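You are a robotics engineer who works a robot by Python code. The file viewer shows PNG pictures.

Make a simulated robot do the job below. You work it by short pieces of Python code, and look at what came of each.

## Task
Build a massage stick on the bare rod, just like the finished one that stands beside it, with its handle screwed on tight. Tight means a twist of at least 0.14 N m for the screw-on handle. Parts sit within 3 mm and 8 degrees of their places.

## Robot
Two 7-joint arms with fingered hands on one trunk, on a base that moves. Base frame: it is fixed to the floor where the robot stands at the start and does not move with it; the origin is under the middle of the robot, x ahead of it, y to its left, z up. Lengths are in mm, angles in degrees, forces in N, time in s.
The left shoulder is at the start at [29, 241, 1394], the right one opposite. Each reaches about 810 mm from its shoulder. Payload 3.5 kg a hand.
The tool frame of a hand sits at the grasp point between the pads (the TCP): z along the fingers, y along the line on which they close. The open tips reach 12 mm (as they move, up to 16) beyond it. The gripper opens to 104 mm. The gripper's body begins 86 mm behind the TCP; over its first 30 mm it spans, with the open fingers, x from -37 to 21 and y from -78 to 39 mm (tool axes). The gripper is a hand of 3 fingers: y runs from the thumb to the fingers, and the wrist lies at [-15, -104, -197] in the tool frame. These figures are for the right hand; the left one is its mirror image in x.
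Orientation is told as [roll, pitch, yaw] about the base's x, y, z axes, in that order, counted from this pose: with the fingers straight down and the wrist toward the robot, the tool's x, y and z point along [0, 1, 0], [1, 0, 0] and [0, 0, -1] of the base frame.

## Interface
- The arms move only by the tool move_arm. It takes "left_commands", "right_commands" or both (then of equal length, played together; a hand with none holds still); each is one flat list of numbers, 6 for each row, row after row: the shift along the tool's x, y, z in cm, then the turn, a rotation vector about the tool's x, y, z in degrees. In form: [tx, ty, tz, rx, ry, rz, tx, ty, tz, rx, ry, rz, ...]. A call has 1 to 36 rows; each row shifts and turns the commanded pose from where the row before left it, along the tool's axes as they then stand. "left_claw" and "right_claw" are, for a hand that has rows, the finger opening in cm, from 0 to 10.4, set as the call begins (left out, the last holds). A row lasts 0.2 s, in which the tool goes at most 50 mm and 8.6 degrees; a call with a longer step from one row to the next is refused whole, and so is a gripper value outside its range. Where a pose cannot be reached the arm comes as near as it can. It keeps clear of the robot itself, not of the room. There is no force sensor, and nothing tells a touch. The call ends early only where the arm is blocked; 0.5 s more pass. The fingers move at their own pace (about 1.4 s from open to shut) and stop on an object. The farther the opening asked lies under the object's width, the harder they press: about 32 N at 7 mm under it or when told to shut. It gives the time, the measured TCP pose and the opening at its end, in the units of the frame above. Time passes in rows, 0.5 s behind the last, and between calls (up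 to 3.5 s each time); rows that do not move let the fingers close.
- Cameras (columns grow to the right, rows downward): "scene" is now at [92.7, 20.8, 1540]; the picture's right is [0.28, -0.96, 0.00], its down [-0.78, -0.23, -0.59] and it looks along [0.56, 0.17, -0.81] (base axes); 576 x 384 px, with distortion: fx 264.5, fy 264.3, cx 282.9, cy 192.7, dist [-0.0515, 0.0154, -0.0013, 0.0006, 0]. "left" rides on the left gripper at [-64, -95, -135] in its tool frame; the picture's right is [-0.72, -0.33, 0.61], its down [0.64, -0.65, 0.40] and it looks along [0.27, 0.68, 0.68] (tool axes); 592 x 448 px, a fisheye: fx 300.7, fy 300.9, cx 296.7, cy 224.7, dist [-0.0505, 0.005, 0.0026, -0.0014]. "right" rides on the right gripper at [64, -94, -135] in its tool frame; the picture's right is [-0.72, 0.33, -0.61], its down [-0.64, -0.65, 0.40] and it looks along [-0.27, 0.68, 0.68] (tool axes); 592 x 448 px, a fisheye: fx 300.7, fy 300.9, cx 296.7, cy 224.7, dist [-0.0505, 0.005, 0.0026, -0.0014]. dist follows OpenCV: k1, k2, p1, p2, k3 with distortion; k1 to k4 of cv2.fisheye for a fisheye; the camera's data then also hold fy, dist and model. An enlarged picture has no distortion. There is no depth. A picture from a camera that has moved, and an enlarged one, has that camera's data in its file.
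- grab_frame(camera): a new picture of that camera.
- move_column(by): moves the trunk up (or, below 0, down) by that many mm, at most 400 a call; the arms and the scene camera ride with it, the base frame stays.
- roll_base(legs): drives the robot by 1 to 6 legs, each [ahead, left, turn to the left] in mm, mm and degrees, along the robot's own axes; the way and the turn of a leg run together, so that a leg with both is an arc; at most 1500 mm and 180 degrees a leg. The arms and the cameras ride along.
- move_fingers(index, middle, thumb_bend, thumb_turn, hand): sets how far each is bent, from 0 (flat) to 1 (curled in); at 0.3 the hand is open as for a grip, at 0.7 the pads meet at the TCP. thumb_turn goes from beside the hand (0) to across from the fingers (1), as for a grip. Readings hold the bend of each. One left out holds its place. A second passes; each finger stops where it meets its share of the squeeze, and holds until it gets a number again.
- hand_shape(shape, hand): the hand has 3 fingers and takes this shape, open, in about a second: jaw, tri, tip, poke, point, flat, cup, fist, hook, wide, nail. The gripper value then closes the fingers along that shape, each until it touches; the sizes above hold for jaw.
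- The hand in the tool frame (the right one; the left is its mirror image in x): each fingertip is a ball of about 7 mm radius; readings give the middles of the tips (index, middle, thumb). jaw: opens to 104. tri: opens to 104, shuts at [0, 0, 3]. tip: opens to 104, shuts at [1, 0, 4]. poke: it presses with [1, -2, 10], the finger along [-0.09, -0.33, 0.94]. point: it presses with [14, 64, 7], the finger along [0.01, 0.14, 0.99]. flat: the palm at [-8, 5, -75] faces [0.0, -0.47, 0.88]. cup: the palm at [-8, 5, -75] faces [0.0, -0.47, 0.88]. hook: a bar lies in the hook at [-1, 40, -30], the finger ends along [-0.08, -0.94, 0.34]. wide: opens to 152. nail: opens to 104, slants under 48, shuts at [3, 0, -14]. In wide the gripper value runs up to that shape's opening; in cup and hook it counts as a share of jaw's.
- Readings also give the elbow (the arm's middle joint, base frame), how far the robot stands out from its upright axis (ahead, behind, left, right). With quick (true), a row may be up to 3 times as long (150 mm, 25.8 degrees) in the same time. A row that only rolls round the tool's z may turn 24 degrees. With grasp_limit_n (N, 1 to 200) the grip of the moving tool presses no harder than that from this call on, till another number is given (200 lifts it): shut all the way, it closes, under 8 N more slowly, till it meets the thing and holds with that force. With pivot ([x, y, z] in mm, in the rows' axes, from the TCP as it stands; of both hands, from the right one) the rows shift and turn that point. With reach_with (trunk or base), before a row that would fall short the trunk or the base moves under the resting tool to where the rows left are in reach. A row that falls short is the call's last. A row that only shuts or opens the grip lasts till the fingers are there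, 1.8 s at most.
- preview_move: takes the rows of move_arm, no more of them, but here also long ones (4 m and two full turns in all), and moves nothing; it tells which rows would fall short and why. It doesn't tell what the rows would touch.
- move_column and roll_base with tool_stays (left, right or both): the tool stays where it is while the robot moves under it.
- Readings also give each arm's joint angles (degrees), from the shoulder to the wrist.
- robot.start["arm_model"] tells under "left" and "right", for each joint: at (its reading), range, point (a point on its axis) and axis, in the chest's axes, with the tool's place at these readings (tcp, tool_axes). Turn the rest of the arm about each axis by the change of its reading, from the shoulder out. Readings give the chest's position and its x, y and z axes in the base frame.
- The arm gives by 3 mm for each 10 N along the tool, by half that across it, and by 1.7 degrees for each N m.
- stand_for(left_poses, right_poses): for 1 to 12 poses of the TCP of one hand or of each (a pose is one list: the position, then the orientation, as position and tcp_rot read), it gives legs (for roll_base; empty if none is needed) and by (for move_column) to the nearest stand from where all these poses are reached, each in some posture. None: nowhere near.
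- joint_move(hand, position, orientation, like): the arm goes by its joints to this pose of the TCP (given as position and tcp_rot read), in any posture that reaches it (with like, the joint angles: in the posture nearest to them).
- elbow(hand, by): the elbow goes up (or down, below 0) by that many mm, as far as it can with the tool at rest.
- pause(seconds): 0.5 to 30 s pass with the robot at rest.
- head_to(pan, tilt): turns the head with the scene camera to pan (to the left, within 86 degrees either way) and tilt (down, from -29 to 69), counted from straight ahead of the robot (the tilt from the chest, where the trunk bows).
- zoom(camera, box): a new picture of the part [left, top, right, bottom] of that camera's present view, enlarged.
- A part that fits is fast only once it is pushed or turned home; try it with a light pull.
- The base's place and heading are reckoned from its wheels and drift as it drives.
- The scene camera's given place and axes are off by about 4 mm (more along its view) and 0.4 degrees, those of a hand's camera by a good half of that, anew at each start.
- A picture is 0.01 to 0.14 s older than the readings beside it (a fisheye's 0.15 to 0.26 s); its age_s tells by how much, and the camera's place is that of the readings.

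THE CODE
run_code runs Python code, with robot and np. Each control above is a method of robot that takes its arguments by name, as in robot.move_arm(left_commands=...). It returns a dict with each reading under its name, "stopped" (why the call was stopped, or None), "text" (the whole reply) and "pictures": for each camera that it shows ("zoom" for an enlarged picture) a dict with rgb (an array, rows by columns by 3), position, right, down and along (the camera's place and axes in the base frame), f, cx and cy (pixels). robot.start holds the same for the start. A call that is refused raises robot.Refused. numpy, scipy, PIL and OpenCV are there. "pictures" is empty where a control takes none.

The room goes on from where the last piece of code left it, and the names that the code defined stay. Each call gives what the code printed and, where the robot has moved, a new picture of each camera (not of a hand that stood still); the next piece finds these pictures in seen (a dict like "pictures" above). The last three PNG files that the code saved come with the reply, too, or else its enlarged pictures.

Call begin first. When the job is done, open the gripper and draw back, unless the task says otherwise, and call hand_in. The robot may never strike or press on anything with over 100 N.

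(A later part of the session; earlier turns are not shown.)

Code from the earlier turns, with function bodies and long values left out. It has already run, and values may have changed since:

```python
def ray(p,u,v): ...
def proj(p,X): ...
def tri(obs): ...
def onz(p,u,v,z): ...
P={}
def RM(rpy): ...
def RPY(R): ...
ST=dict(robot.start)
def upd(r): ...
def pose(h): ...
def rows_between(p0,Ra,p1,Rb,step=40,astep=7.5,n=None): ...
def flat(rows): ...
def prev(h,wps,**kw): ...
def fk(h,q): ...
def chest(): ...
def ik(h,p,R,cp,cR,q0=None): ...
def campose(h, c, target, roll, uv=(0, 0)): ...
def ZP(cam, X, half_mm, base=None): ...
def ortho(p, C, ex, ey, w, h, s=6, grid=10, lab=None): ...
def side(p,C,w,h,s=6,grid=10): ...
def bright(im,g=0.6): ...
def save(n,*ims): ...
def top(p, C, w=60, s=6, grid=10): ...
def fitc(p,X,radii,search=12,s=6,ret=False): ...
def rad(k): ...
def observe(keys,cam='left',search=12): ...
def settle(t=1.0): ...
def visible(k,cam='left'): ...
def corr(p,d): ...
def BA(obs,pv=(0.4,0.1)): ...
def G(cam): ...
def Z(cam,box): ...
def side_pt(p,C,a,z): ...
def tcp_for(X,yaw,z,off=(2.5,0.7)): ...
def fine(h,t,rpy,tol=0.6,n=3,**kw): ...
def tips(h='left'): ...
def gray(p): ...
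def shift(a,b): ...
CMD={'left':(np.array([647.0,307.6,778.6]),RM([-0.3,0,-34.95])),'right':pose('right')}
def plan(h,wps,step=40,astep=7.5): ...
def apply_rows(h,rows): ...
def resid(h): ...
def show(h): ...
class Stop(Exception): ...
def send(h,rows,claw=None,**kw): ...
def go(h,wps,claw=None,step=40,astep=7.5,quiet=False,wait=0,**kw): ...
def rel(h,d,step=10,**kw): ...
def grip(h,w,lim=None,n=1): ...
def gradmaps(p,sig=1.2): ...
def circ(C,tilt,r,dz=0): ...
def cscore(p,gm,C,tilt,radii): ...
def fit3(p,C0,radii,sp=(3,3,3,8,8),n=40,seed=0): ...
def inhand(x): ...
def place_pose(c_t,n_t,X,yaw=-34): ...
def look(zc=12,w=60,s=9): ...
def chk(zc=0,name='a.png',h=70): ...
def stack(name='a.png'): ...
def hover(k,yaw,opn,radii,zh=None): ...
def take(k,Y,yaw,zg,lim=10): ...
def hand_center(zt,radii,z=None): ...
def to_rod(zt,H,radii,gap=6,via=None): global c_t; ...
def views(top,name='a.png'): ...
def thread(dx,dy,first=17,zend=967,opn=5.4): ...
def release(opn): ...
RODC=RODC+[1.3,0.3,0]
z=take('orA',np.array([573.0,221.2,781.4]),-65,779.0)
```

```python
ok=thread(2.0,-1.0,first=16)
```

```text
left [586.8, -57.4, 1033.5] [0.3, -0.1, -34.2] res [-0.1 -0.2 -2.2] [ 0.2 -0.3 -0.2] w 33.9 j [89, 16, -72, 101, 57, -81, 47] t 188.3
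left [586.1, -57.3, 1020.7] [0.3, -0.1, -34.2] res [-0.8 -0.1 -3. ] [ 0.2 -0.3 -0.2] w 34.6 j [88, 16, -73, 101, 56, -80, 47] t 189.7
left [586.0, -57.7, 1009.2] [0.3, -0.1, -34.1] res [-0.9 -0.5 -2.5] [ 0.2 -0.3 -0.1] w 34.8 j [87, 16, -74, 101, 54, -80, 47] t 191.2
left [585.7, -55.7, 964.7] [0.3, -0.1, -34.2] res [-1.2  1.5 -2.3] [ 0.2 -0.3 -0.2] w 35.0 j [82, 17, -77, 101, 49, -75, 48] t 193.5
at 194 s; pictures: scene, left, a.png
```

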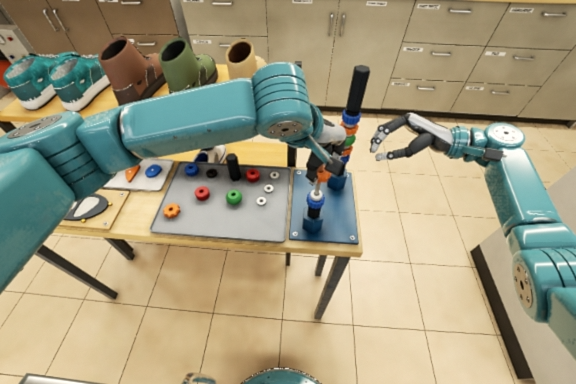

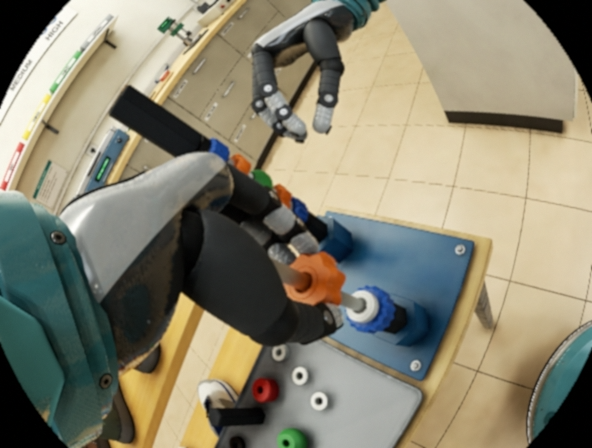

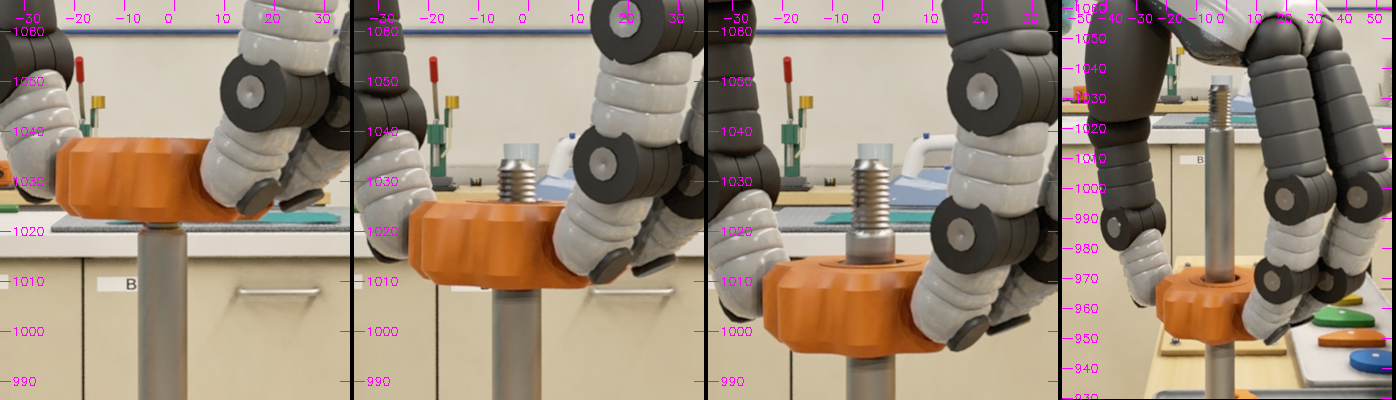

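```python
release(5.8)
go('left',[([620,70,1075],[0,0,-45]),([645,82,900],[0,0,-68])],claw=3.8,step=30,quiet=True)
Y=hover('w2',-68,3.8,[12.2,7])
```

```text
left [585.8, -56.7, 1071.5] [0.0, 0.2, -34.1] res [-1.1  0.5 -3.5] [ 0.1  0.2 -0.1] w 57.1 j [93, 14, -69, 99, 61, -84, 45] t 198.1
left [643.3, 83.0, 798.5] [0.1, 0.1, -68.1] res [-1.1  1.7 -2. ] [ 0.1 -0.1 -0.1] w 37.3 j [63, 27, -68, 70, 82, -53, -38] t 203.3
w2 seen [642.8  85.  773.5] d [-4.2  3.4  0. ]
at 203 s; pictures: scene, left, b.png, a.png
```

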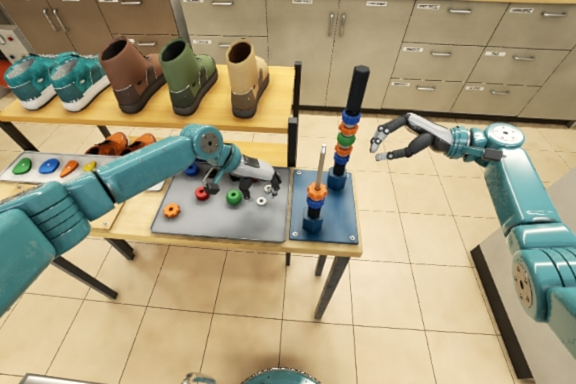

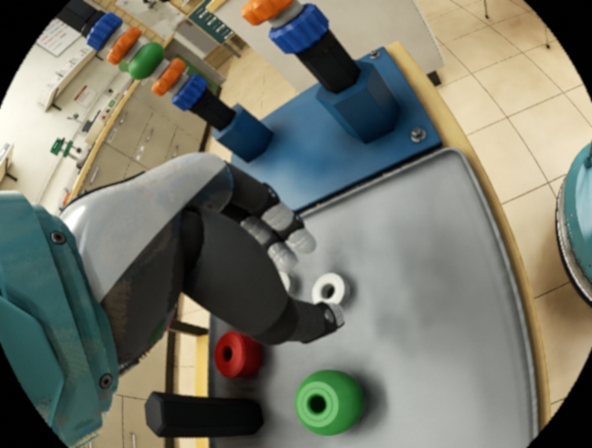

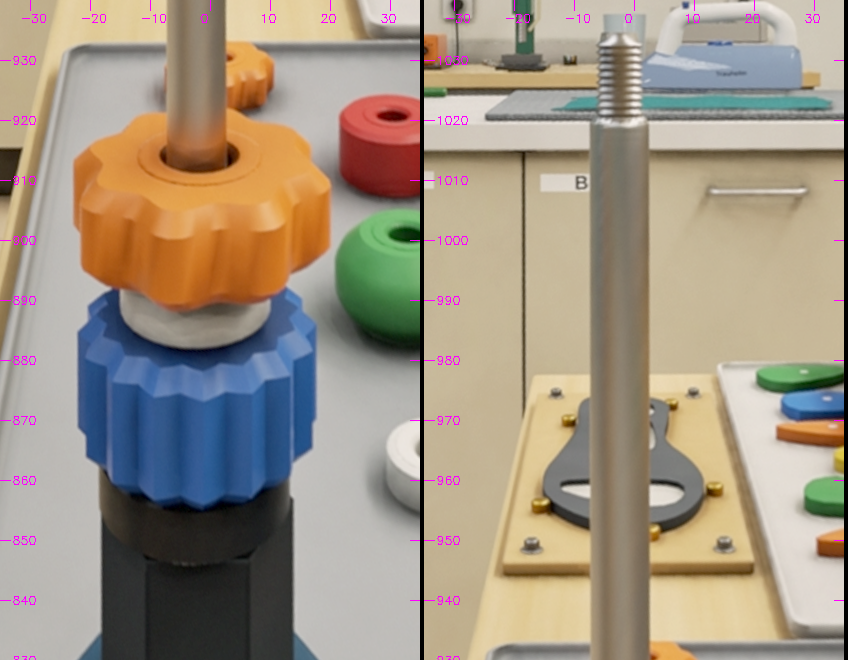

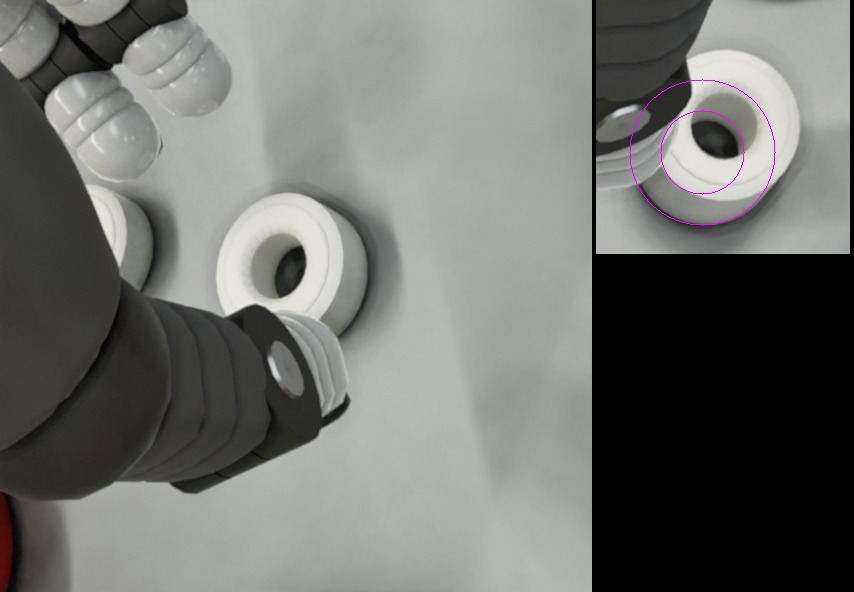

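```python
z=take('w2',np.array([647.6,80.8,773.5]),-68,777.2);save('b.png',z['rgb'])
def hand_center(zt,radii,z=None,search=3.5):
    t,R=pose('left');z=z or ZP('left',t,35);X=t+R@[3.0,0,zt];Y,im=fitc(z,X,radii,search,ret=True);return R.T@(Y-t),im
if ST['left_width']>12: to_rod(1.5,10,[12.2,7],via=[([625,80,900],None)])
```

```text
left [644.1, 81.0, 776.1] [0.1, 0.1, -68.1] res [-0.9  0.5 -1.1] [ 0.1 -0.1 -0.1] w 37.6 j [61, 25, -67, 65, 82, -51, -42] t 205.0
left [644.9, 82.0, 776.9] [0.1, 0.2, -68.1] res [-0.1  1.5 -0.3] [ 0.2 -0.  -0.1] w 15.8 j [62, 25, -68, 65, 82, -51, -42] t 206.5
[[-5.0, 15.4, 4.6], [11.0, 13.5, 3.7], [-1.1, -17.9, 2.9]]
left [642.6, 80.9, 799.8] [0.0, 0.1, -68.1] res [-2.4  0.4 -1.4] [ 0.1  0.  -0.1] w 15.8 j [63, 27, -67, 70, 82, -53, -38] t 208.5
[[-6.3, 15.6, 3.9], [11.0, 13.5, 3.7], [-1.1, -17.9, 2.9]]
in hand [ 2.3 -2.   1.5]
left [588.4, -57.0, 1048.8] [-0.1, -0.1, -34.1] res [-0.3 -0.1 -0.7] [-0.1 -0.  -0.1] w 15.8 j [89, 15, -70, 100, 58, -83, 45] t 213.5
at 213 s; pictures: scene, left, b.png, a.png
```

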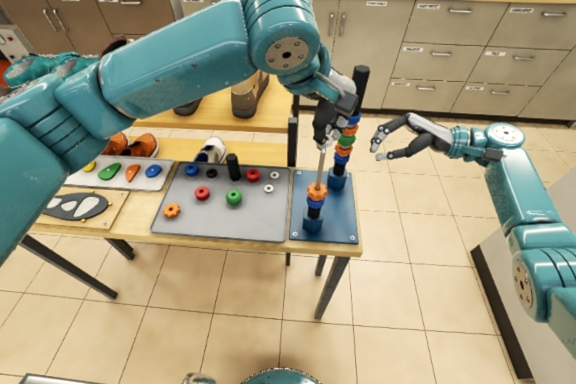

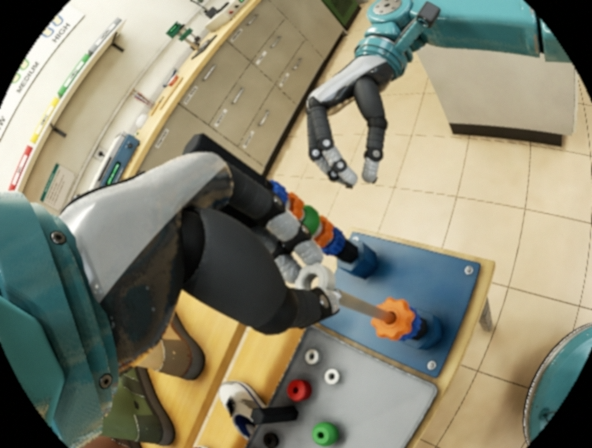

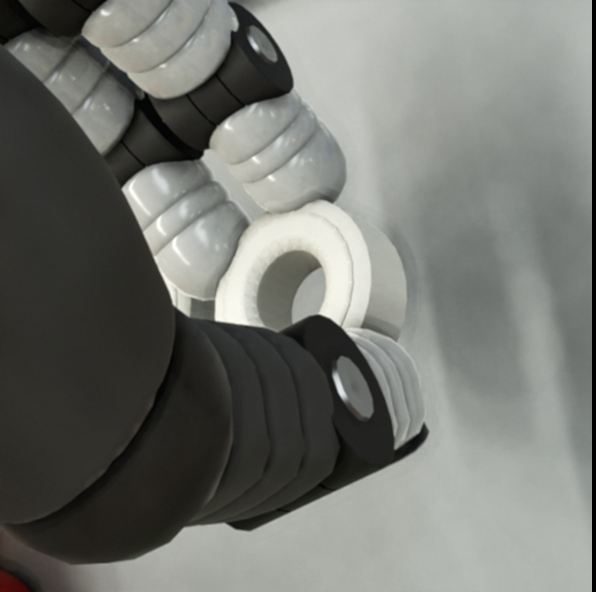

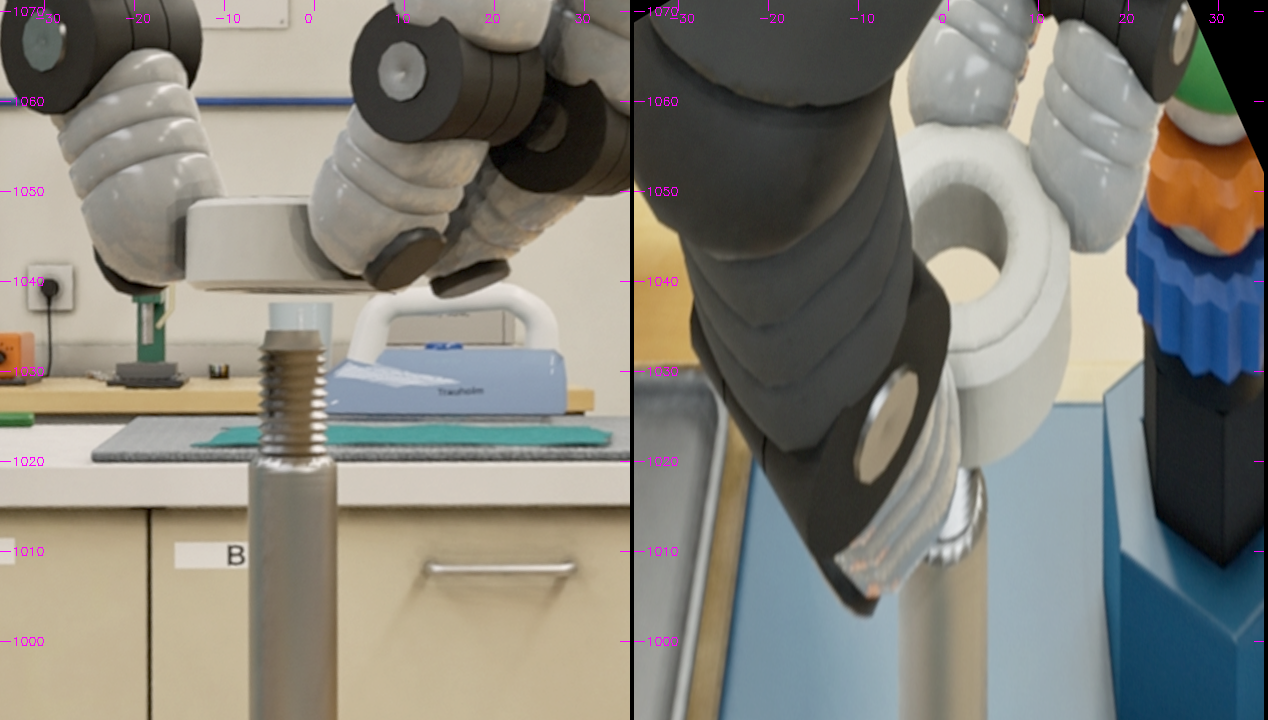

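```python
ok=thread(-0.6,1.6,first=15)
```

```text
left [587.8, -55.0, 1033.2] [-0.1, -0.1, -34.1] res [-0.3  0.3 -1.3] [-0.1 -0.  -0.1] w 15.8 j [88, 16, -70, 100, 56, -82, 46] t 215.5
left [587.0, -54.7, 1020.5] [-0.1, -0.1, -34.1] res [-1.1  0.6 -2. ] [-0.1 -0.  -0.1] w 15.8 j [87, 16, -72, 101, 55, -80, 46] t 216.8
left [587.8, -54.9, 1008.6] [-0.2, 0.0, -34.0] res [-0.3  0.4 -1.9] [-0.2  0.1 -0. ] w 15.8 j [86, 16, -73, 101, 54, -80, 47] t 218.2
left [587.2, -54.9, 964.9] [-0.1, 0.1, -33.9] res [-0.9  0.4 -2.1] [-0.   0.1  0.1] w 15.8 j [81, 17, -76, 101, 49, -76, 47] t 220.6
at 221 s; pictures: scene, left, a.png
```

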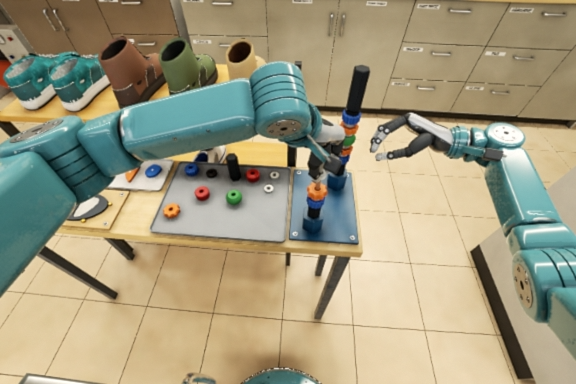

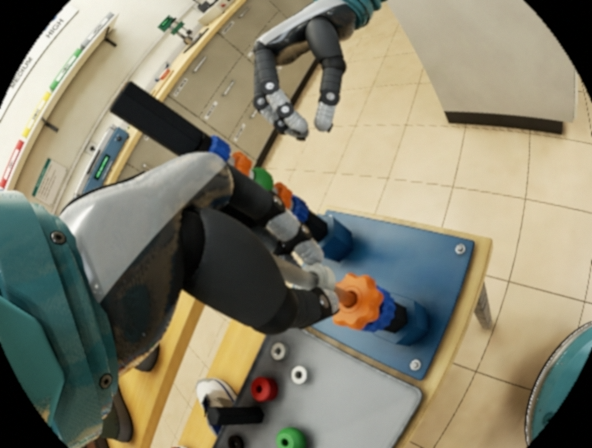

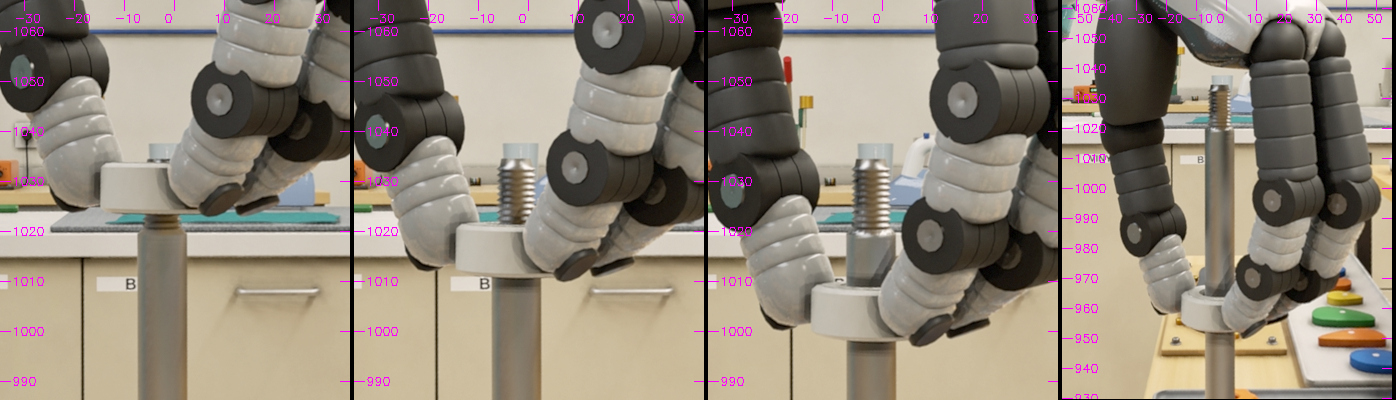

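```python
release(4.0)
go('left',[([620,80,1075],[0,0,-45]),([645,156,930],[0,0,-68])],claw=5.6,step=30,quiet=True)
Y=hover('green',-68,5.6,[10.1,13.6,7.1])
```

```text
left [587.3, -55.8, 1073.8] [-0.1, 0.0, -34.0] res [-0.8 -0.5 -1.2] [-0.1  0.1 -0. ] w 40.6 j [92, 15, -68, 99, 61, -85, 45] t 225.2
left [645.1, 155.0, 814.4] [0.0, 0.0, -67.9] res [-1.1 -0.6 -2.9] [-0.  -0.   0.1] w 53.8 j [62, 36, -63, 71, 88, -57, -47] t 230.5
green seen [647.6 154.9 790.3] d [-1.2 -1.   0. ]
at 231 s; pictures: scene, left, b.png, a.png
```

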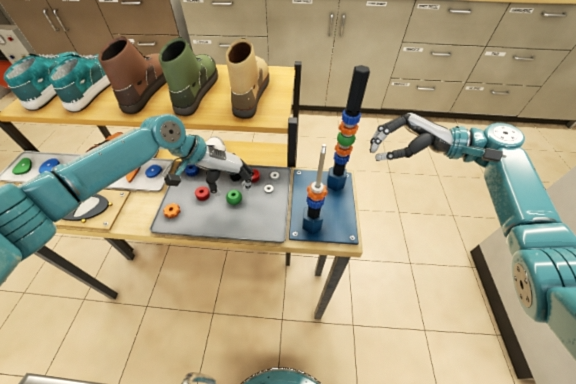

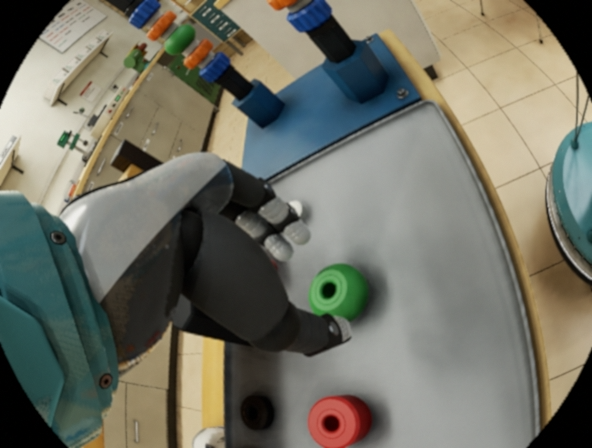

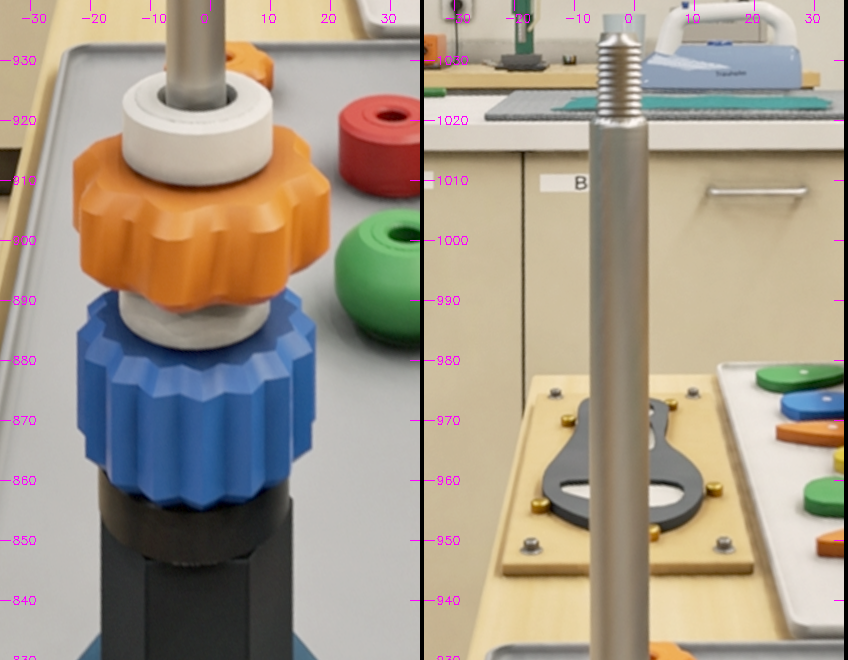

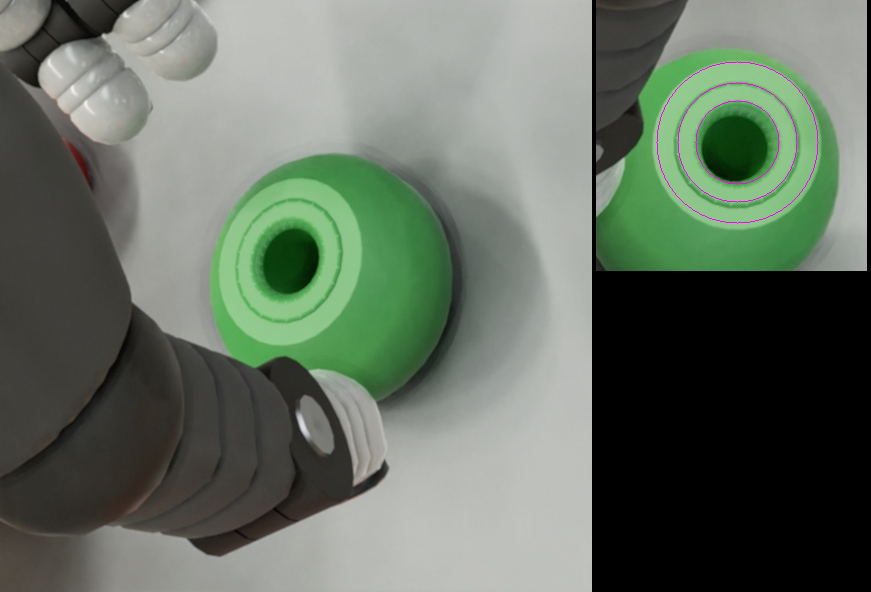

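```python
z=take('green',np.array([648.8,155.2,790.3]),-68,782.0);save('b.png',z['rgb'])
if ST['left_width']>28: to_rod(-10,26.5,[10.3,14.0,7.2],via=[([620,140,950],None)])
```

```text
left [645.6, 155.6, 778.8] [0.0, 0.0, -67.9] res [-0.6  0.7 -3.2] [-0.  -0.   0.1] w 53.8 j [59, 33, -62, 66, 88, -55, -52] t 232.9
left [645.6, 155.7, 778.9] [0.0, 0.0, -67.9] res [-0.6  0.8 -3.1] [-0.  -0.   0.1] w 36.0 j [59, 33, -62, 66, 88, -55, -52] t 235.0
[[-6.0, 23.6, 4.5], [10.8, 24.4, 4.6], [0.1, -26.8, 2.4]]
left [646.3, 155.8, 804.3] [0.0, 0.0, -67.9] res [ 0.1  0.9 -1.7] [-0.  -0.   0.1] w 36.4 j [61, 35, -62, 70, 87, -57, -48] t 237.0
[[-6.0, 23.6, 4.5], [10.8, 24.4, 4.6], [0.1, -26.8, 2.4]]
in hand [  1.6  -0.7 -10. ]
left [588.7, -55.5, 1051.9] [0.1, 0.0, -34.0] res [ 0.7  0.1 -2.6] [ 0.1 -0.1 -0. ] w 36.2 j [90, 15, -69, 100, 58, -84, 45] t 242.0
at 242 s; pictures: scene, left, b.png, a.png
```

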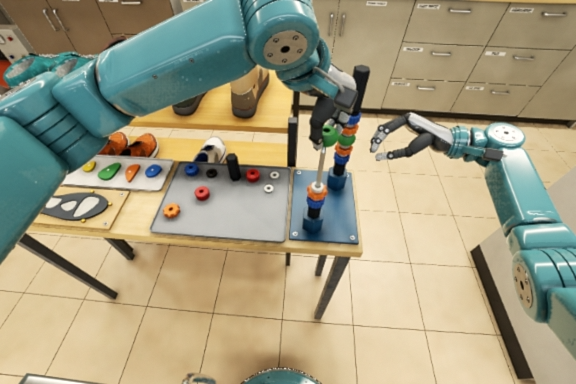

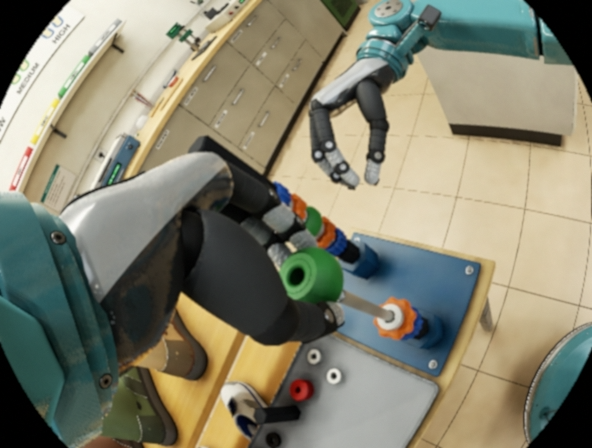

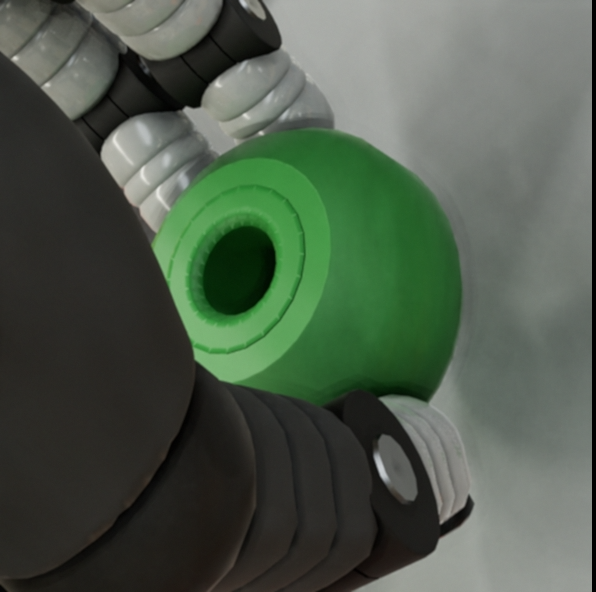

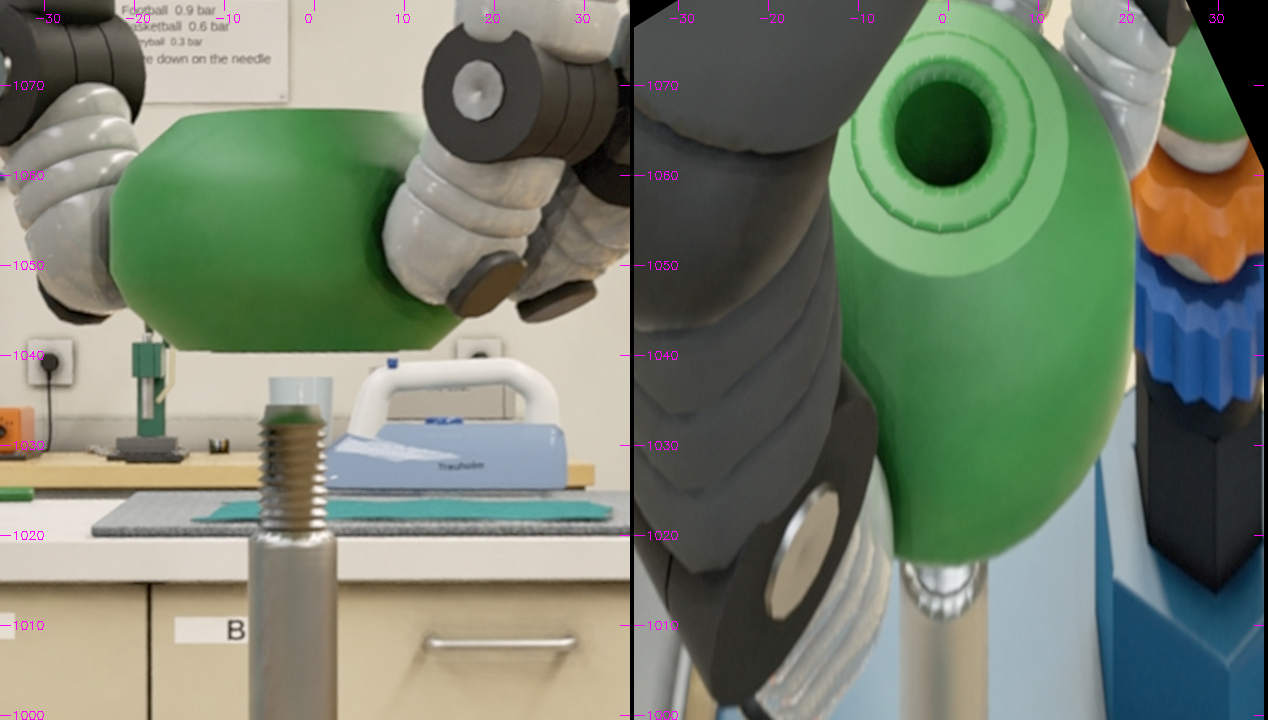

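```python
ok=thread(-1.1,0,first=17)
```

```text
left [585.8, -53.8, 1034.9] [0.1, 0.0, -34.0] res [-1.1  1.8 -2.6] [ 0.1 -0.1 -0. ] w 36.2 j [88, 16, -70, 101, 56, -83, 46] t 244.2
left [587.1, -55.1, 1021.6] [0.1, 0.0, -34.0] res [ 0.2  0.5 -3.9] [ 0.1 -0.1 -0. ] w 35.8 j [86, 16, -71, 101, 55, -82, 46] t 245.8
left [587.1, -53.7, 1010.7] [0.1, 0.0, -34.0] res [ 0.2  1.9 -2.8] [ 0.1 -0.1 -0. ] w 35.8 j [85, 16, -72, 101, 54, -81, 46] t 247.2
left [586.6, -55.5, 965.3] [0.1, 0.0, -34.0] res [-0.3  0.1 -1.7] [ 0.1 -0.1 -0. ] w 35.8 j [81, 17, -76, 101, 49, -76, 47] t 249.5
at 250 s; pictures: scene, left, a.png
```

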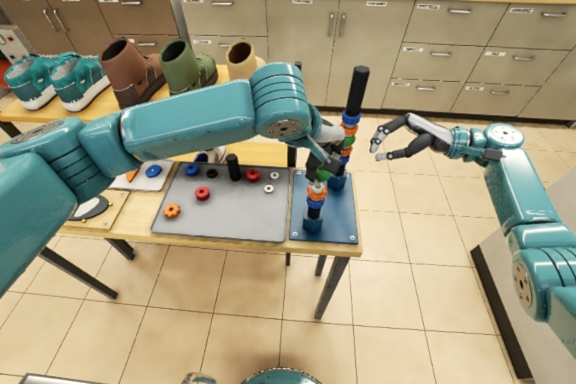

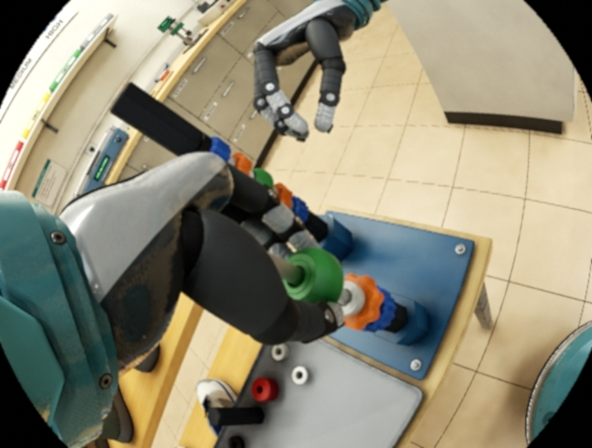

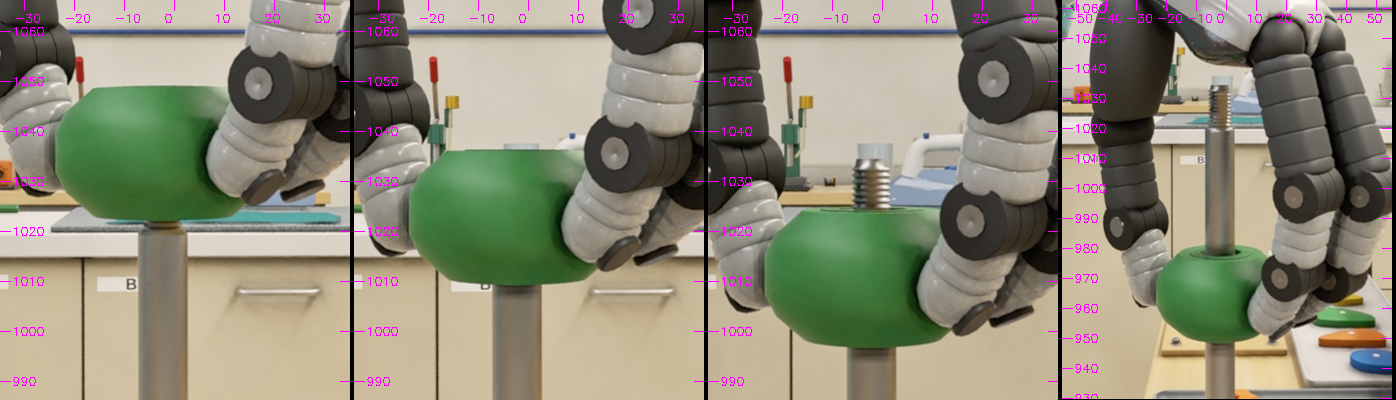

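```python
release(5.8)
cp,cR=chest()
for k,ys in(('w3',(-30,-50,-68)),('w4',(0,-20,-40,-60,-80)),('blueB',(30,0,-30,-60,-80)),('blkB',(30,0,-30,-60))):
    print(k,[(y,round(e),round(q[3])) for y in ys for q,e,m in [ik('left',tcp_for(P[k],y,777),RM([0,0,y]),cp,cR,ST['left_joint angles'])]])
go('left',[([640,70,1075],[0,0,-45]),([688,70,920],[0,0,-58])],claw=3.8,step=30,quiet=True)
def hover(k,yaw,opn,radii,zh=None,search=3.5):
    zh=zh or P[k][2]+27
    t=tcp_for(P[k],yaw,zh)
    go('left',[(np.r_[t[:2],max(zh+25,min(CMD['left'][0][2],900))],[0,0,yaw]),(t+[0,0,20],None),(t,None,10)],claw=opn,step=30,wait=1.0)
    z=ZP('left',P[k],45);Y,im=fitc(z,P[k],radii,search,ret=True);print(k,'seen',Y,'d',Y-P[k])
    save('a.png',bright(z['rgb'],.8),bright(im,.8));return Y
Y=hover('w3',-58,3.8,[12.2,7])
```

```text
left [586.3, -54.8, 1074.1] [0.1, 0.0, -34.0] res [-0.6  0.8 -0.9] [ 0.1 -0.1 -0. ] w 55.3 j [91, 14, -67, 99, 60, -86, 44] t 254.2
w3 [(-30, 0, 67), (-50, 0, 58), (-68, 0, 43)]
w4 [(0, 0, 46), (-20, 0, 46), (-40, 0, 34), (-60, 10, 11), (-80, 30, 11)]
blueB [(30, 0, 56), (0, 0, 56), (-30, 0, 37), (-60, 21, 11), (-80, 42, 11)]
blkB [(30, 0, 59), (0, 0, 62), (-30, 0, 50), (-60, 8, 11)]
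left [689.9, 67.0, 797.7] [0.1, 0.1, -58.0] res [ 0.5  0.6 -2.5] [ 0.1 -0.  -0. ] w 37.0 j [66, 19, -66, 57, 77, -50, -32] t 259.6
w3 seen [692.3  67.4 773.2] d [0.4 0.2 0. ]
at 260 s; pictures: scene, left, b.png, a.png
```

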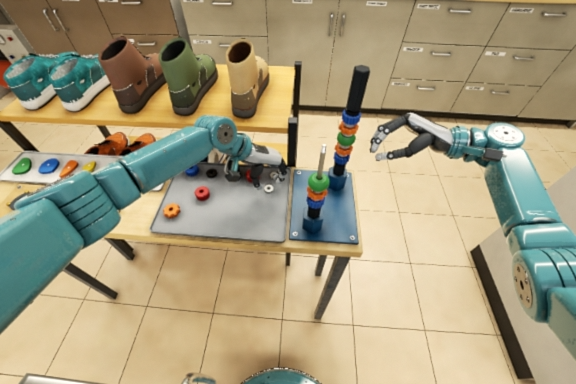

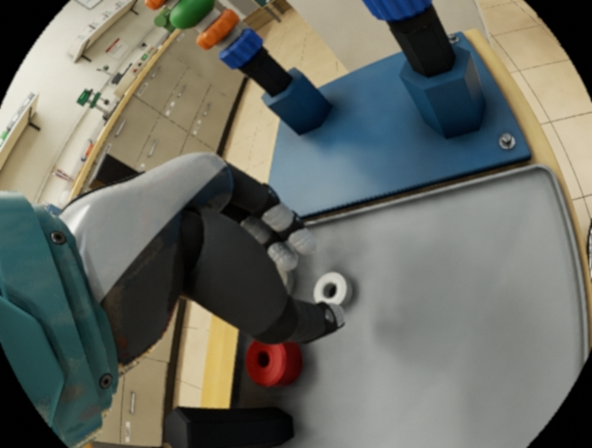

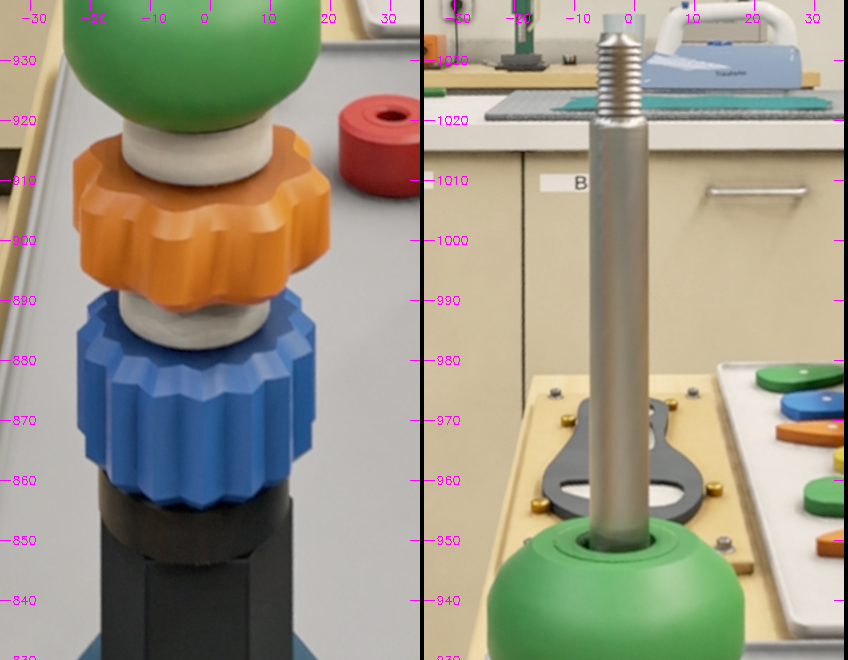

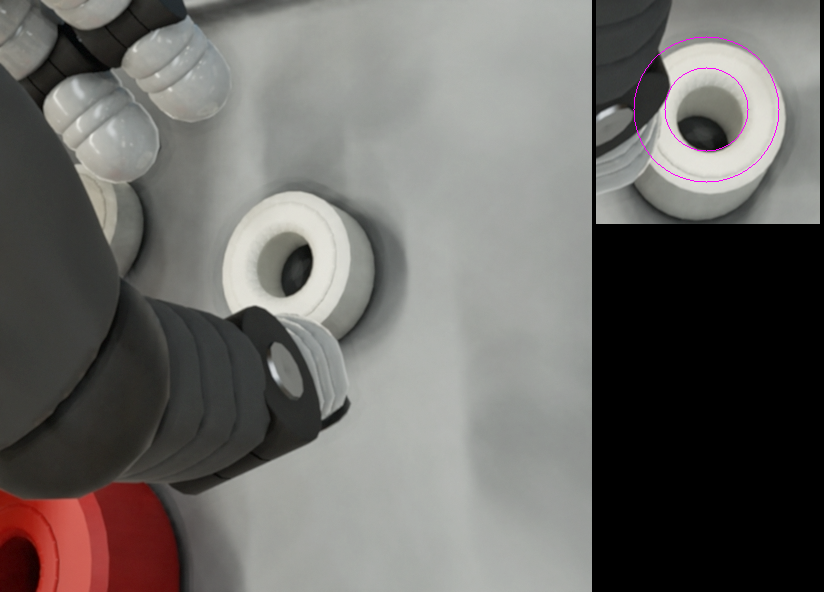

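```python
z=take('w3',np.array([691.3,66.4,773.5]),-58,777.8);save('b.png',z['rgb'])
if ST['left_width']>12: to_rod(1.5,10,[12.4,7],via=[([640,80,920],None)])
```

```text
left [687.9, 65.4, 775.7] [0.1, 0.1, -58.0] res [-0.9 -0.3 -2.1] [ 0.1 -0.  -0. ] w 37.0 j [64, 17, -66, 53, 78, -48, -36] t 261.5
left [687.9, 66.6, 776.8] [0.1, 0.1, -58.0] res [-0.9  0.9 -1. ] [ 0.1 -0.  -0. ] w 18.3 j [64, 17, -66, 53, 78, -48, -36] t 263.0
[[-6.0, 14.5, 3.3], [12.5, 16.1, 4.2], [-0.8, -16.7, 3.3]]
left [687.8, 66.8, 798.9] [0.1, 0.1, -58.0] res [-1.   1.1 -2.9] [ 0.1 -0.  -0. ] w 16.7 j [66, 19, -66, 58, 77, -51, -32] t 265.0
[[-6.0, 14.5, 3.3], [10.9, 15.7, 4.4], [0.0, -17.4, 3.2]]
in hand [ 3.4 -1.1  1.5]
left [587.4, -57.3, 1046.5] [0.1, 0.0, -33.9] res [ 0.1 -0.  -3. ] [ 0.1 -0.1  0.1] w 17.7 j [88, 14, -68, 100, 56, -84, 45] t 270.2
at 270 s; pictures: scene, left, b.png, a.png
```

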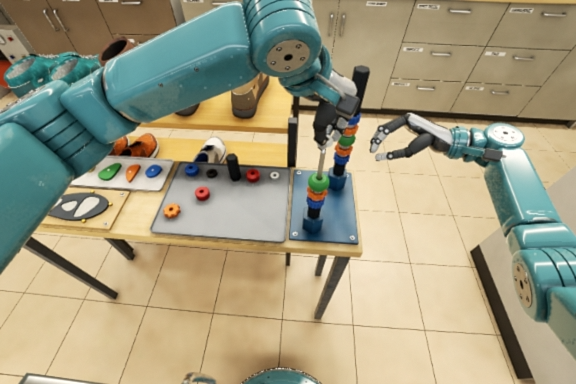

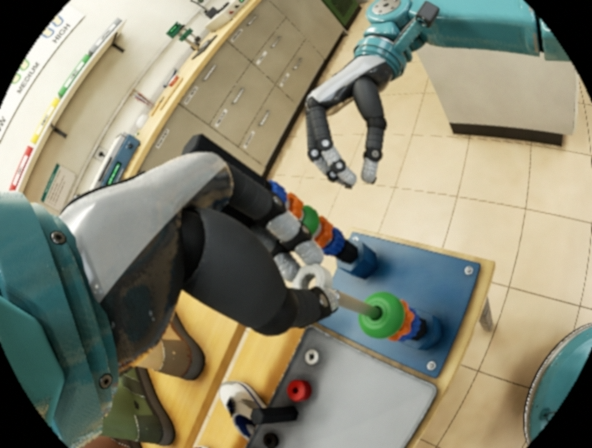

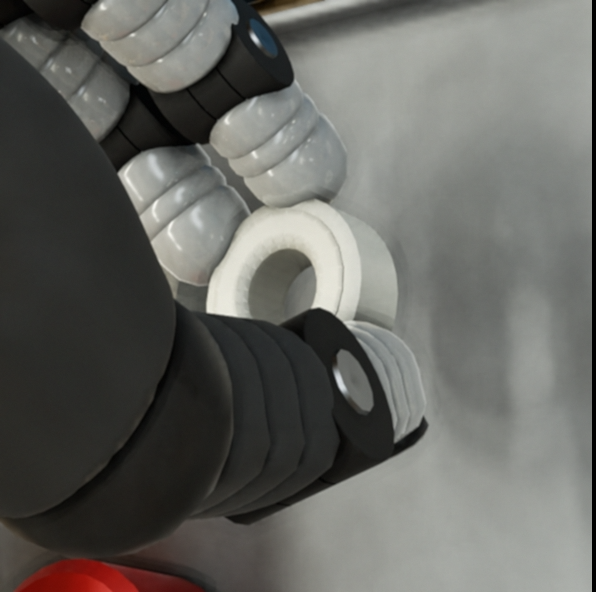

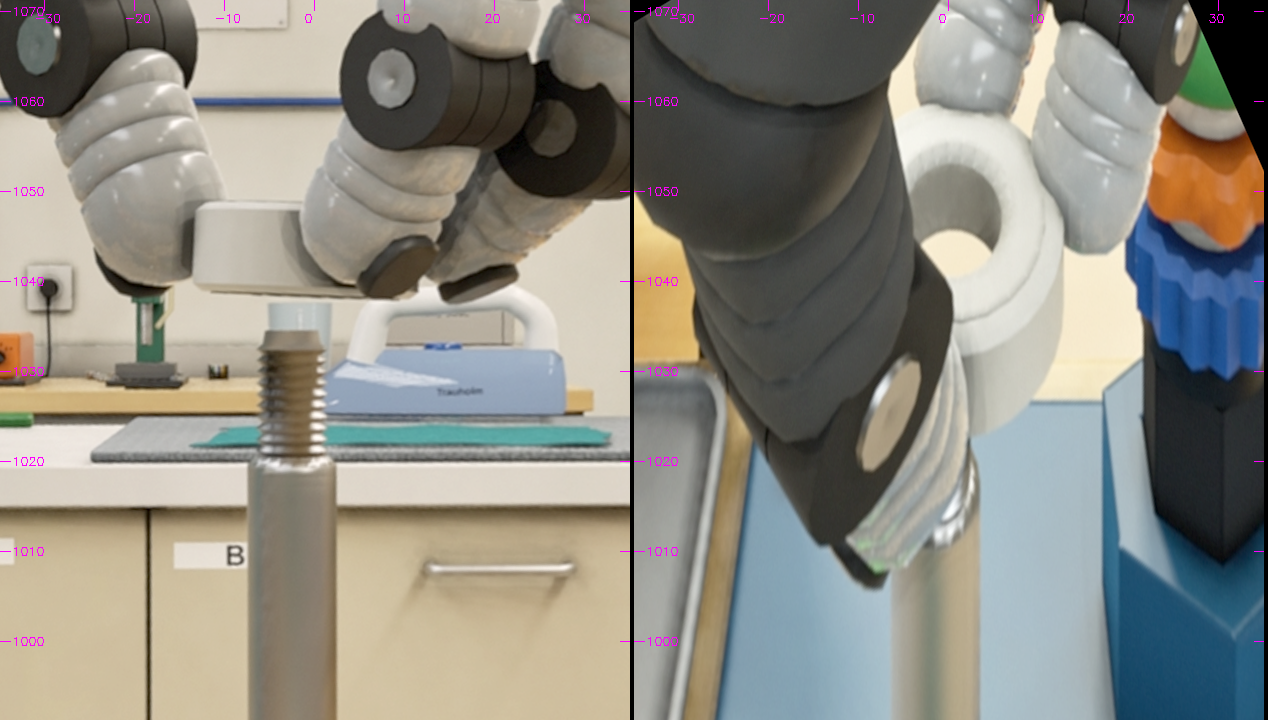

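```python
ok=thread(-1.4,1.6,first=15,zend=967)
```

```text
left [585.8, -54.4, 1031.5] [0.2, -0.1, -33.9] res [-0.1  1.3 -3. ] [ 0.1 -0.2  0.1] w 16.7 j [86, 15, -69, 101, 55, -83, 45] t 272.5
left [586.7, -54.6, 1019.5] [0.2, -0.1, -33.9] res [ 0.8  1.1 -3. ] [ 0.1 -0.2  0.1] w 16.7 j [85, 15, -70, 101, 53, -82, 45] t 273.9
left [585.3, -54.2, 1009.3] [0.2, -0.1, -33.9] res [-0.6  1.5 -1.2] [ 0.1 -0.2  0.1] w 16.7 j [84, 16, -71, 101, 52, -82, 46] t 275.4
left [585.9, -55.3, 965.3] [0.1, -0.1, -33.8] res [ 0.   0.4 -1.7] [ 0.  -0.1  0.2] w 16.9 j [80, 17, -74, 101, 48, -77, 46] t 277.6
at 278 s; pictures: scene, left, a.png
```

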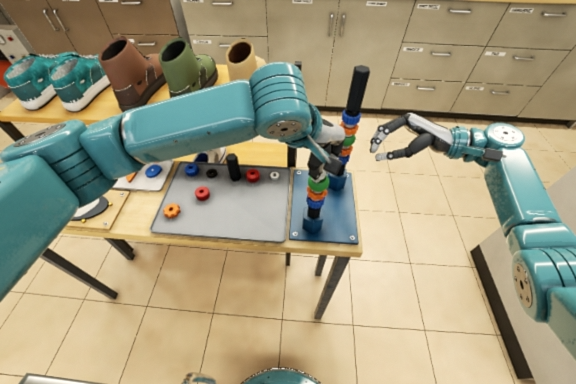

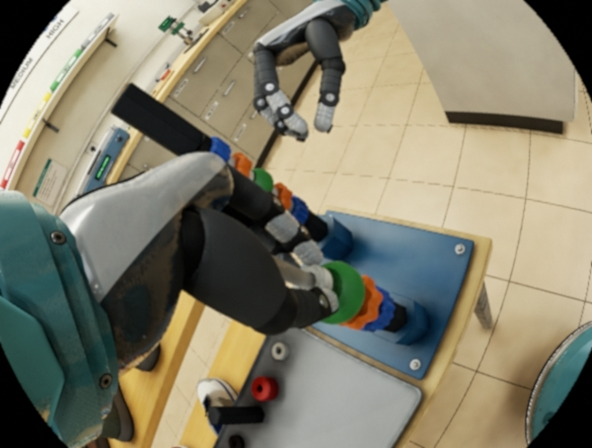

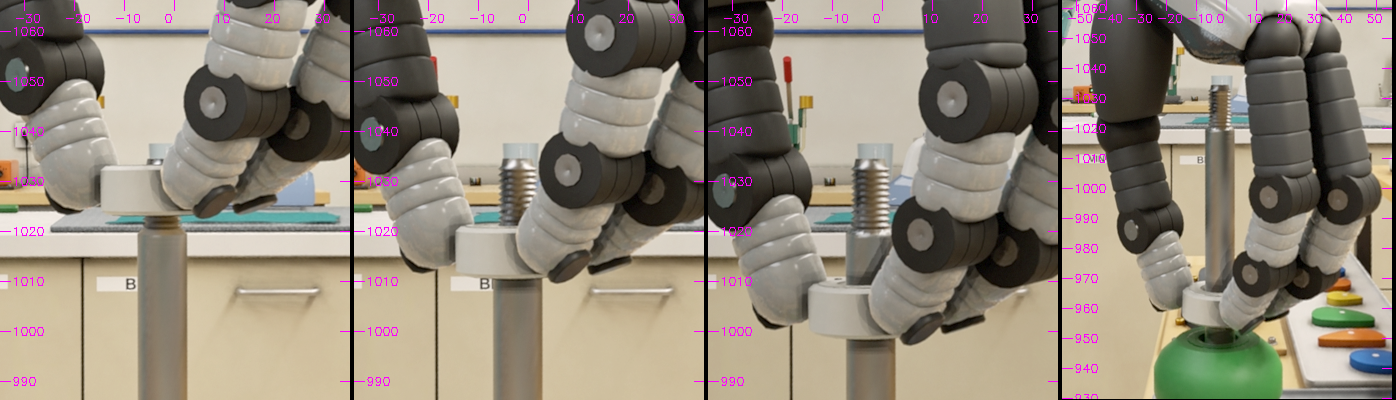

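```python
release(4.0)
P['orB']=np.array([592.8,309.6,781.4])
go('left',[([600,80,1075],[0,0,-34]),([600,300,900],[0,0,-20])],claw=5.6,step=30,quiet=True)
Y=hover('orB',-20,5.6,[10.3,7.2],search=6)
```

```text
left [585.7, -54.5, 1072.8] [0.1, -0.1, -33.8] res [-0.2  1.2 -2.2] [ 0.  -0.1  0.2] w 37.5 j [90, 14, -66, 100, 59, -87, 44] t 282.3
left [590.8, 308.4, 807.8] [0.0, 0.1, -20.0] res [-0.5  0.9 -0.6] [ 0.   0.1 -0. ] w 54.1 j [51, 65, -66, 100, 55, -39, 21] t 288.3
orB seen [594.6 311.1 781.4] d [1.8 1.5 0. ]
at 288 s; pictures: scene, left, b.png, a.png
```

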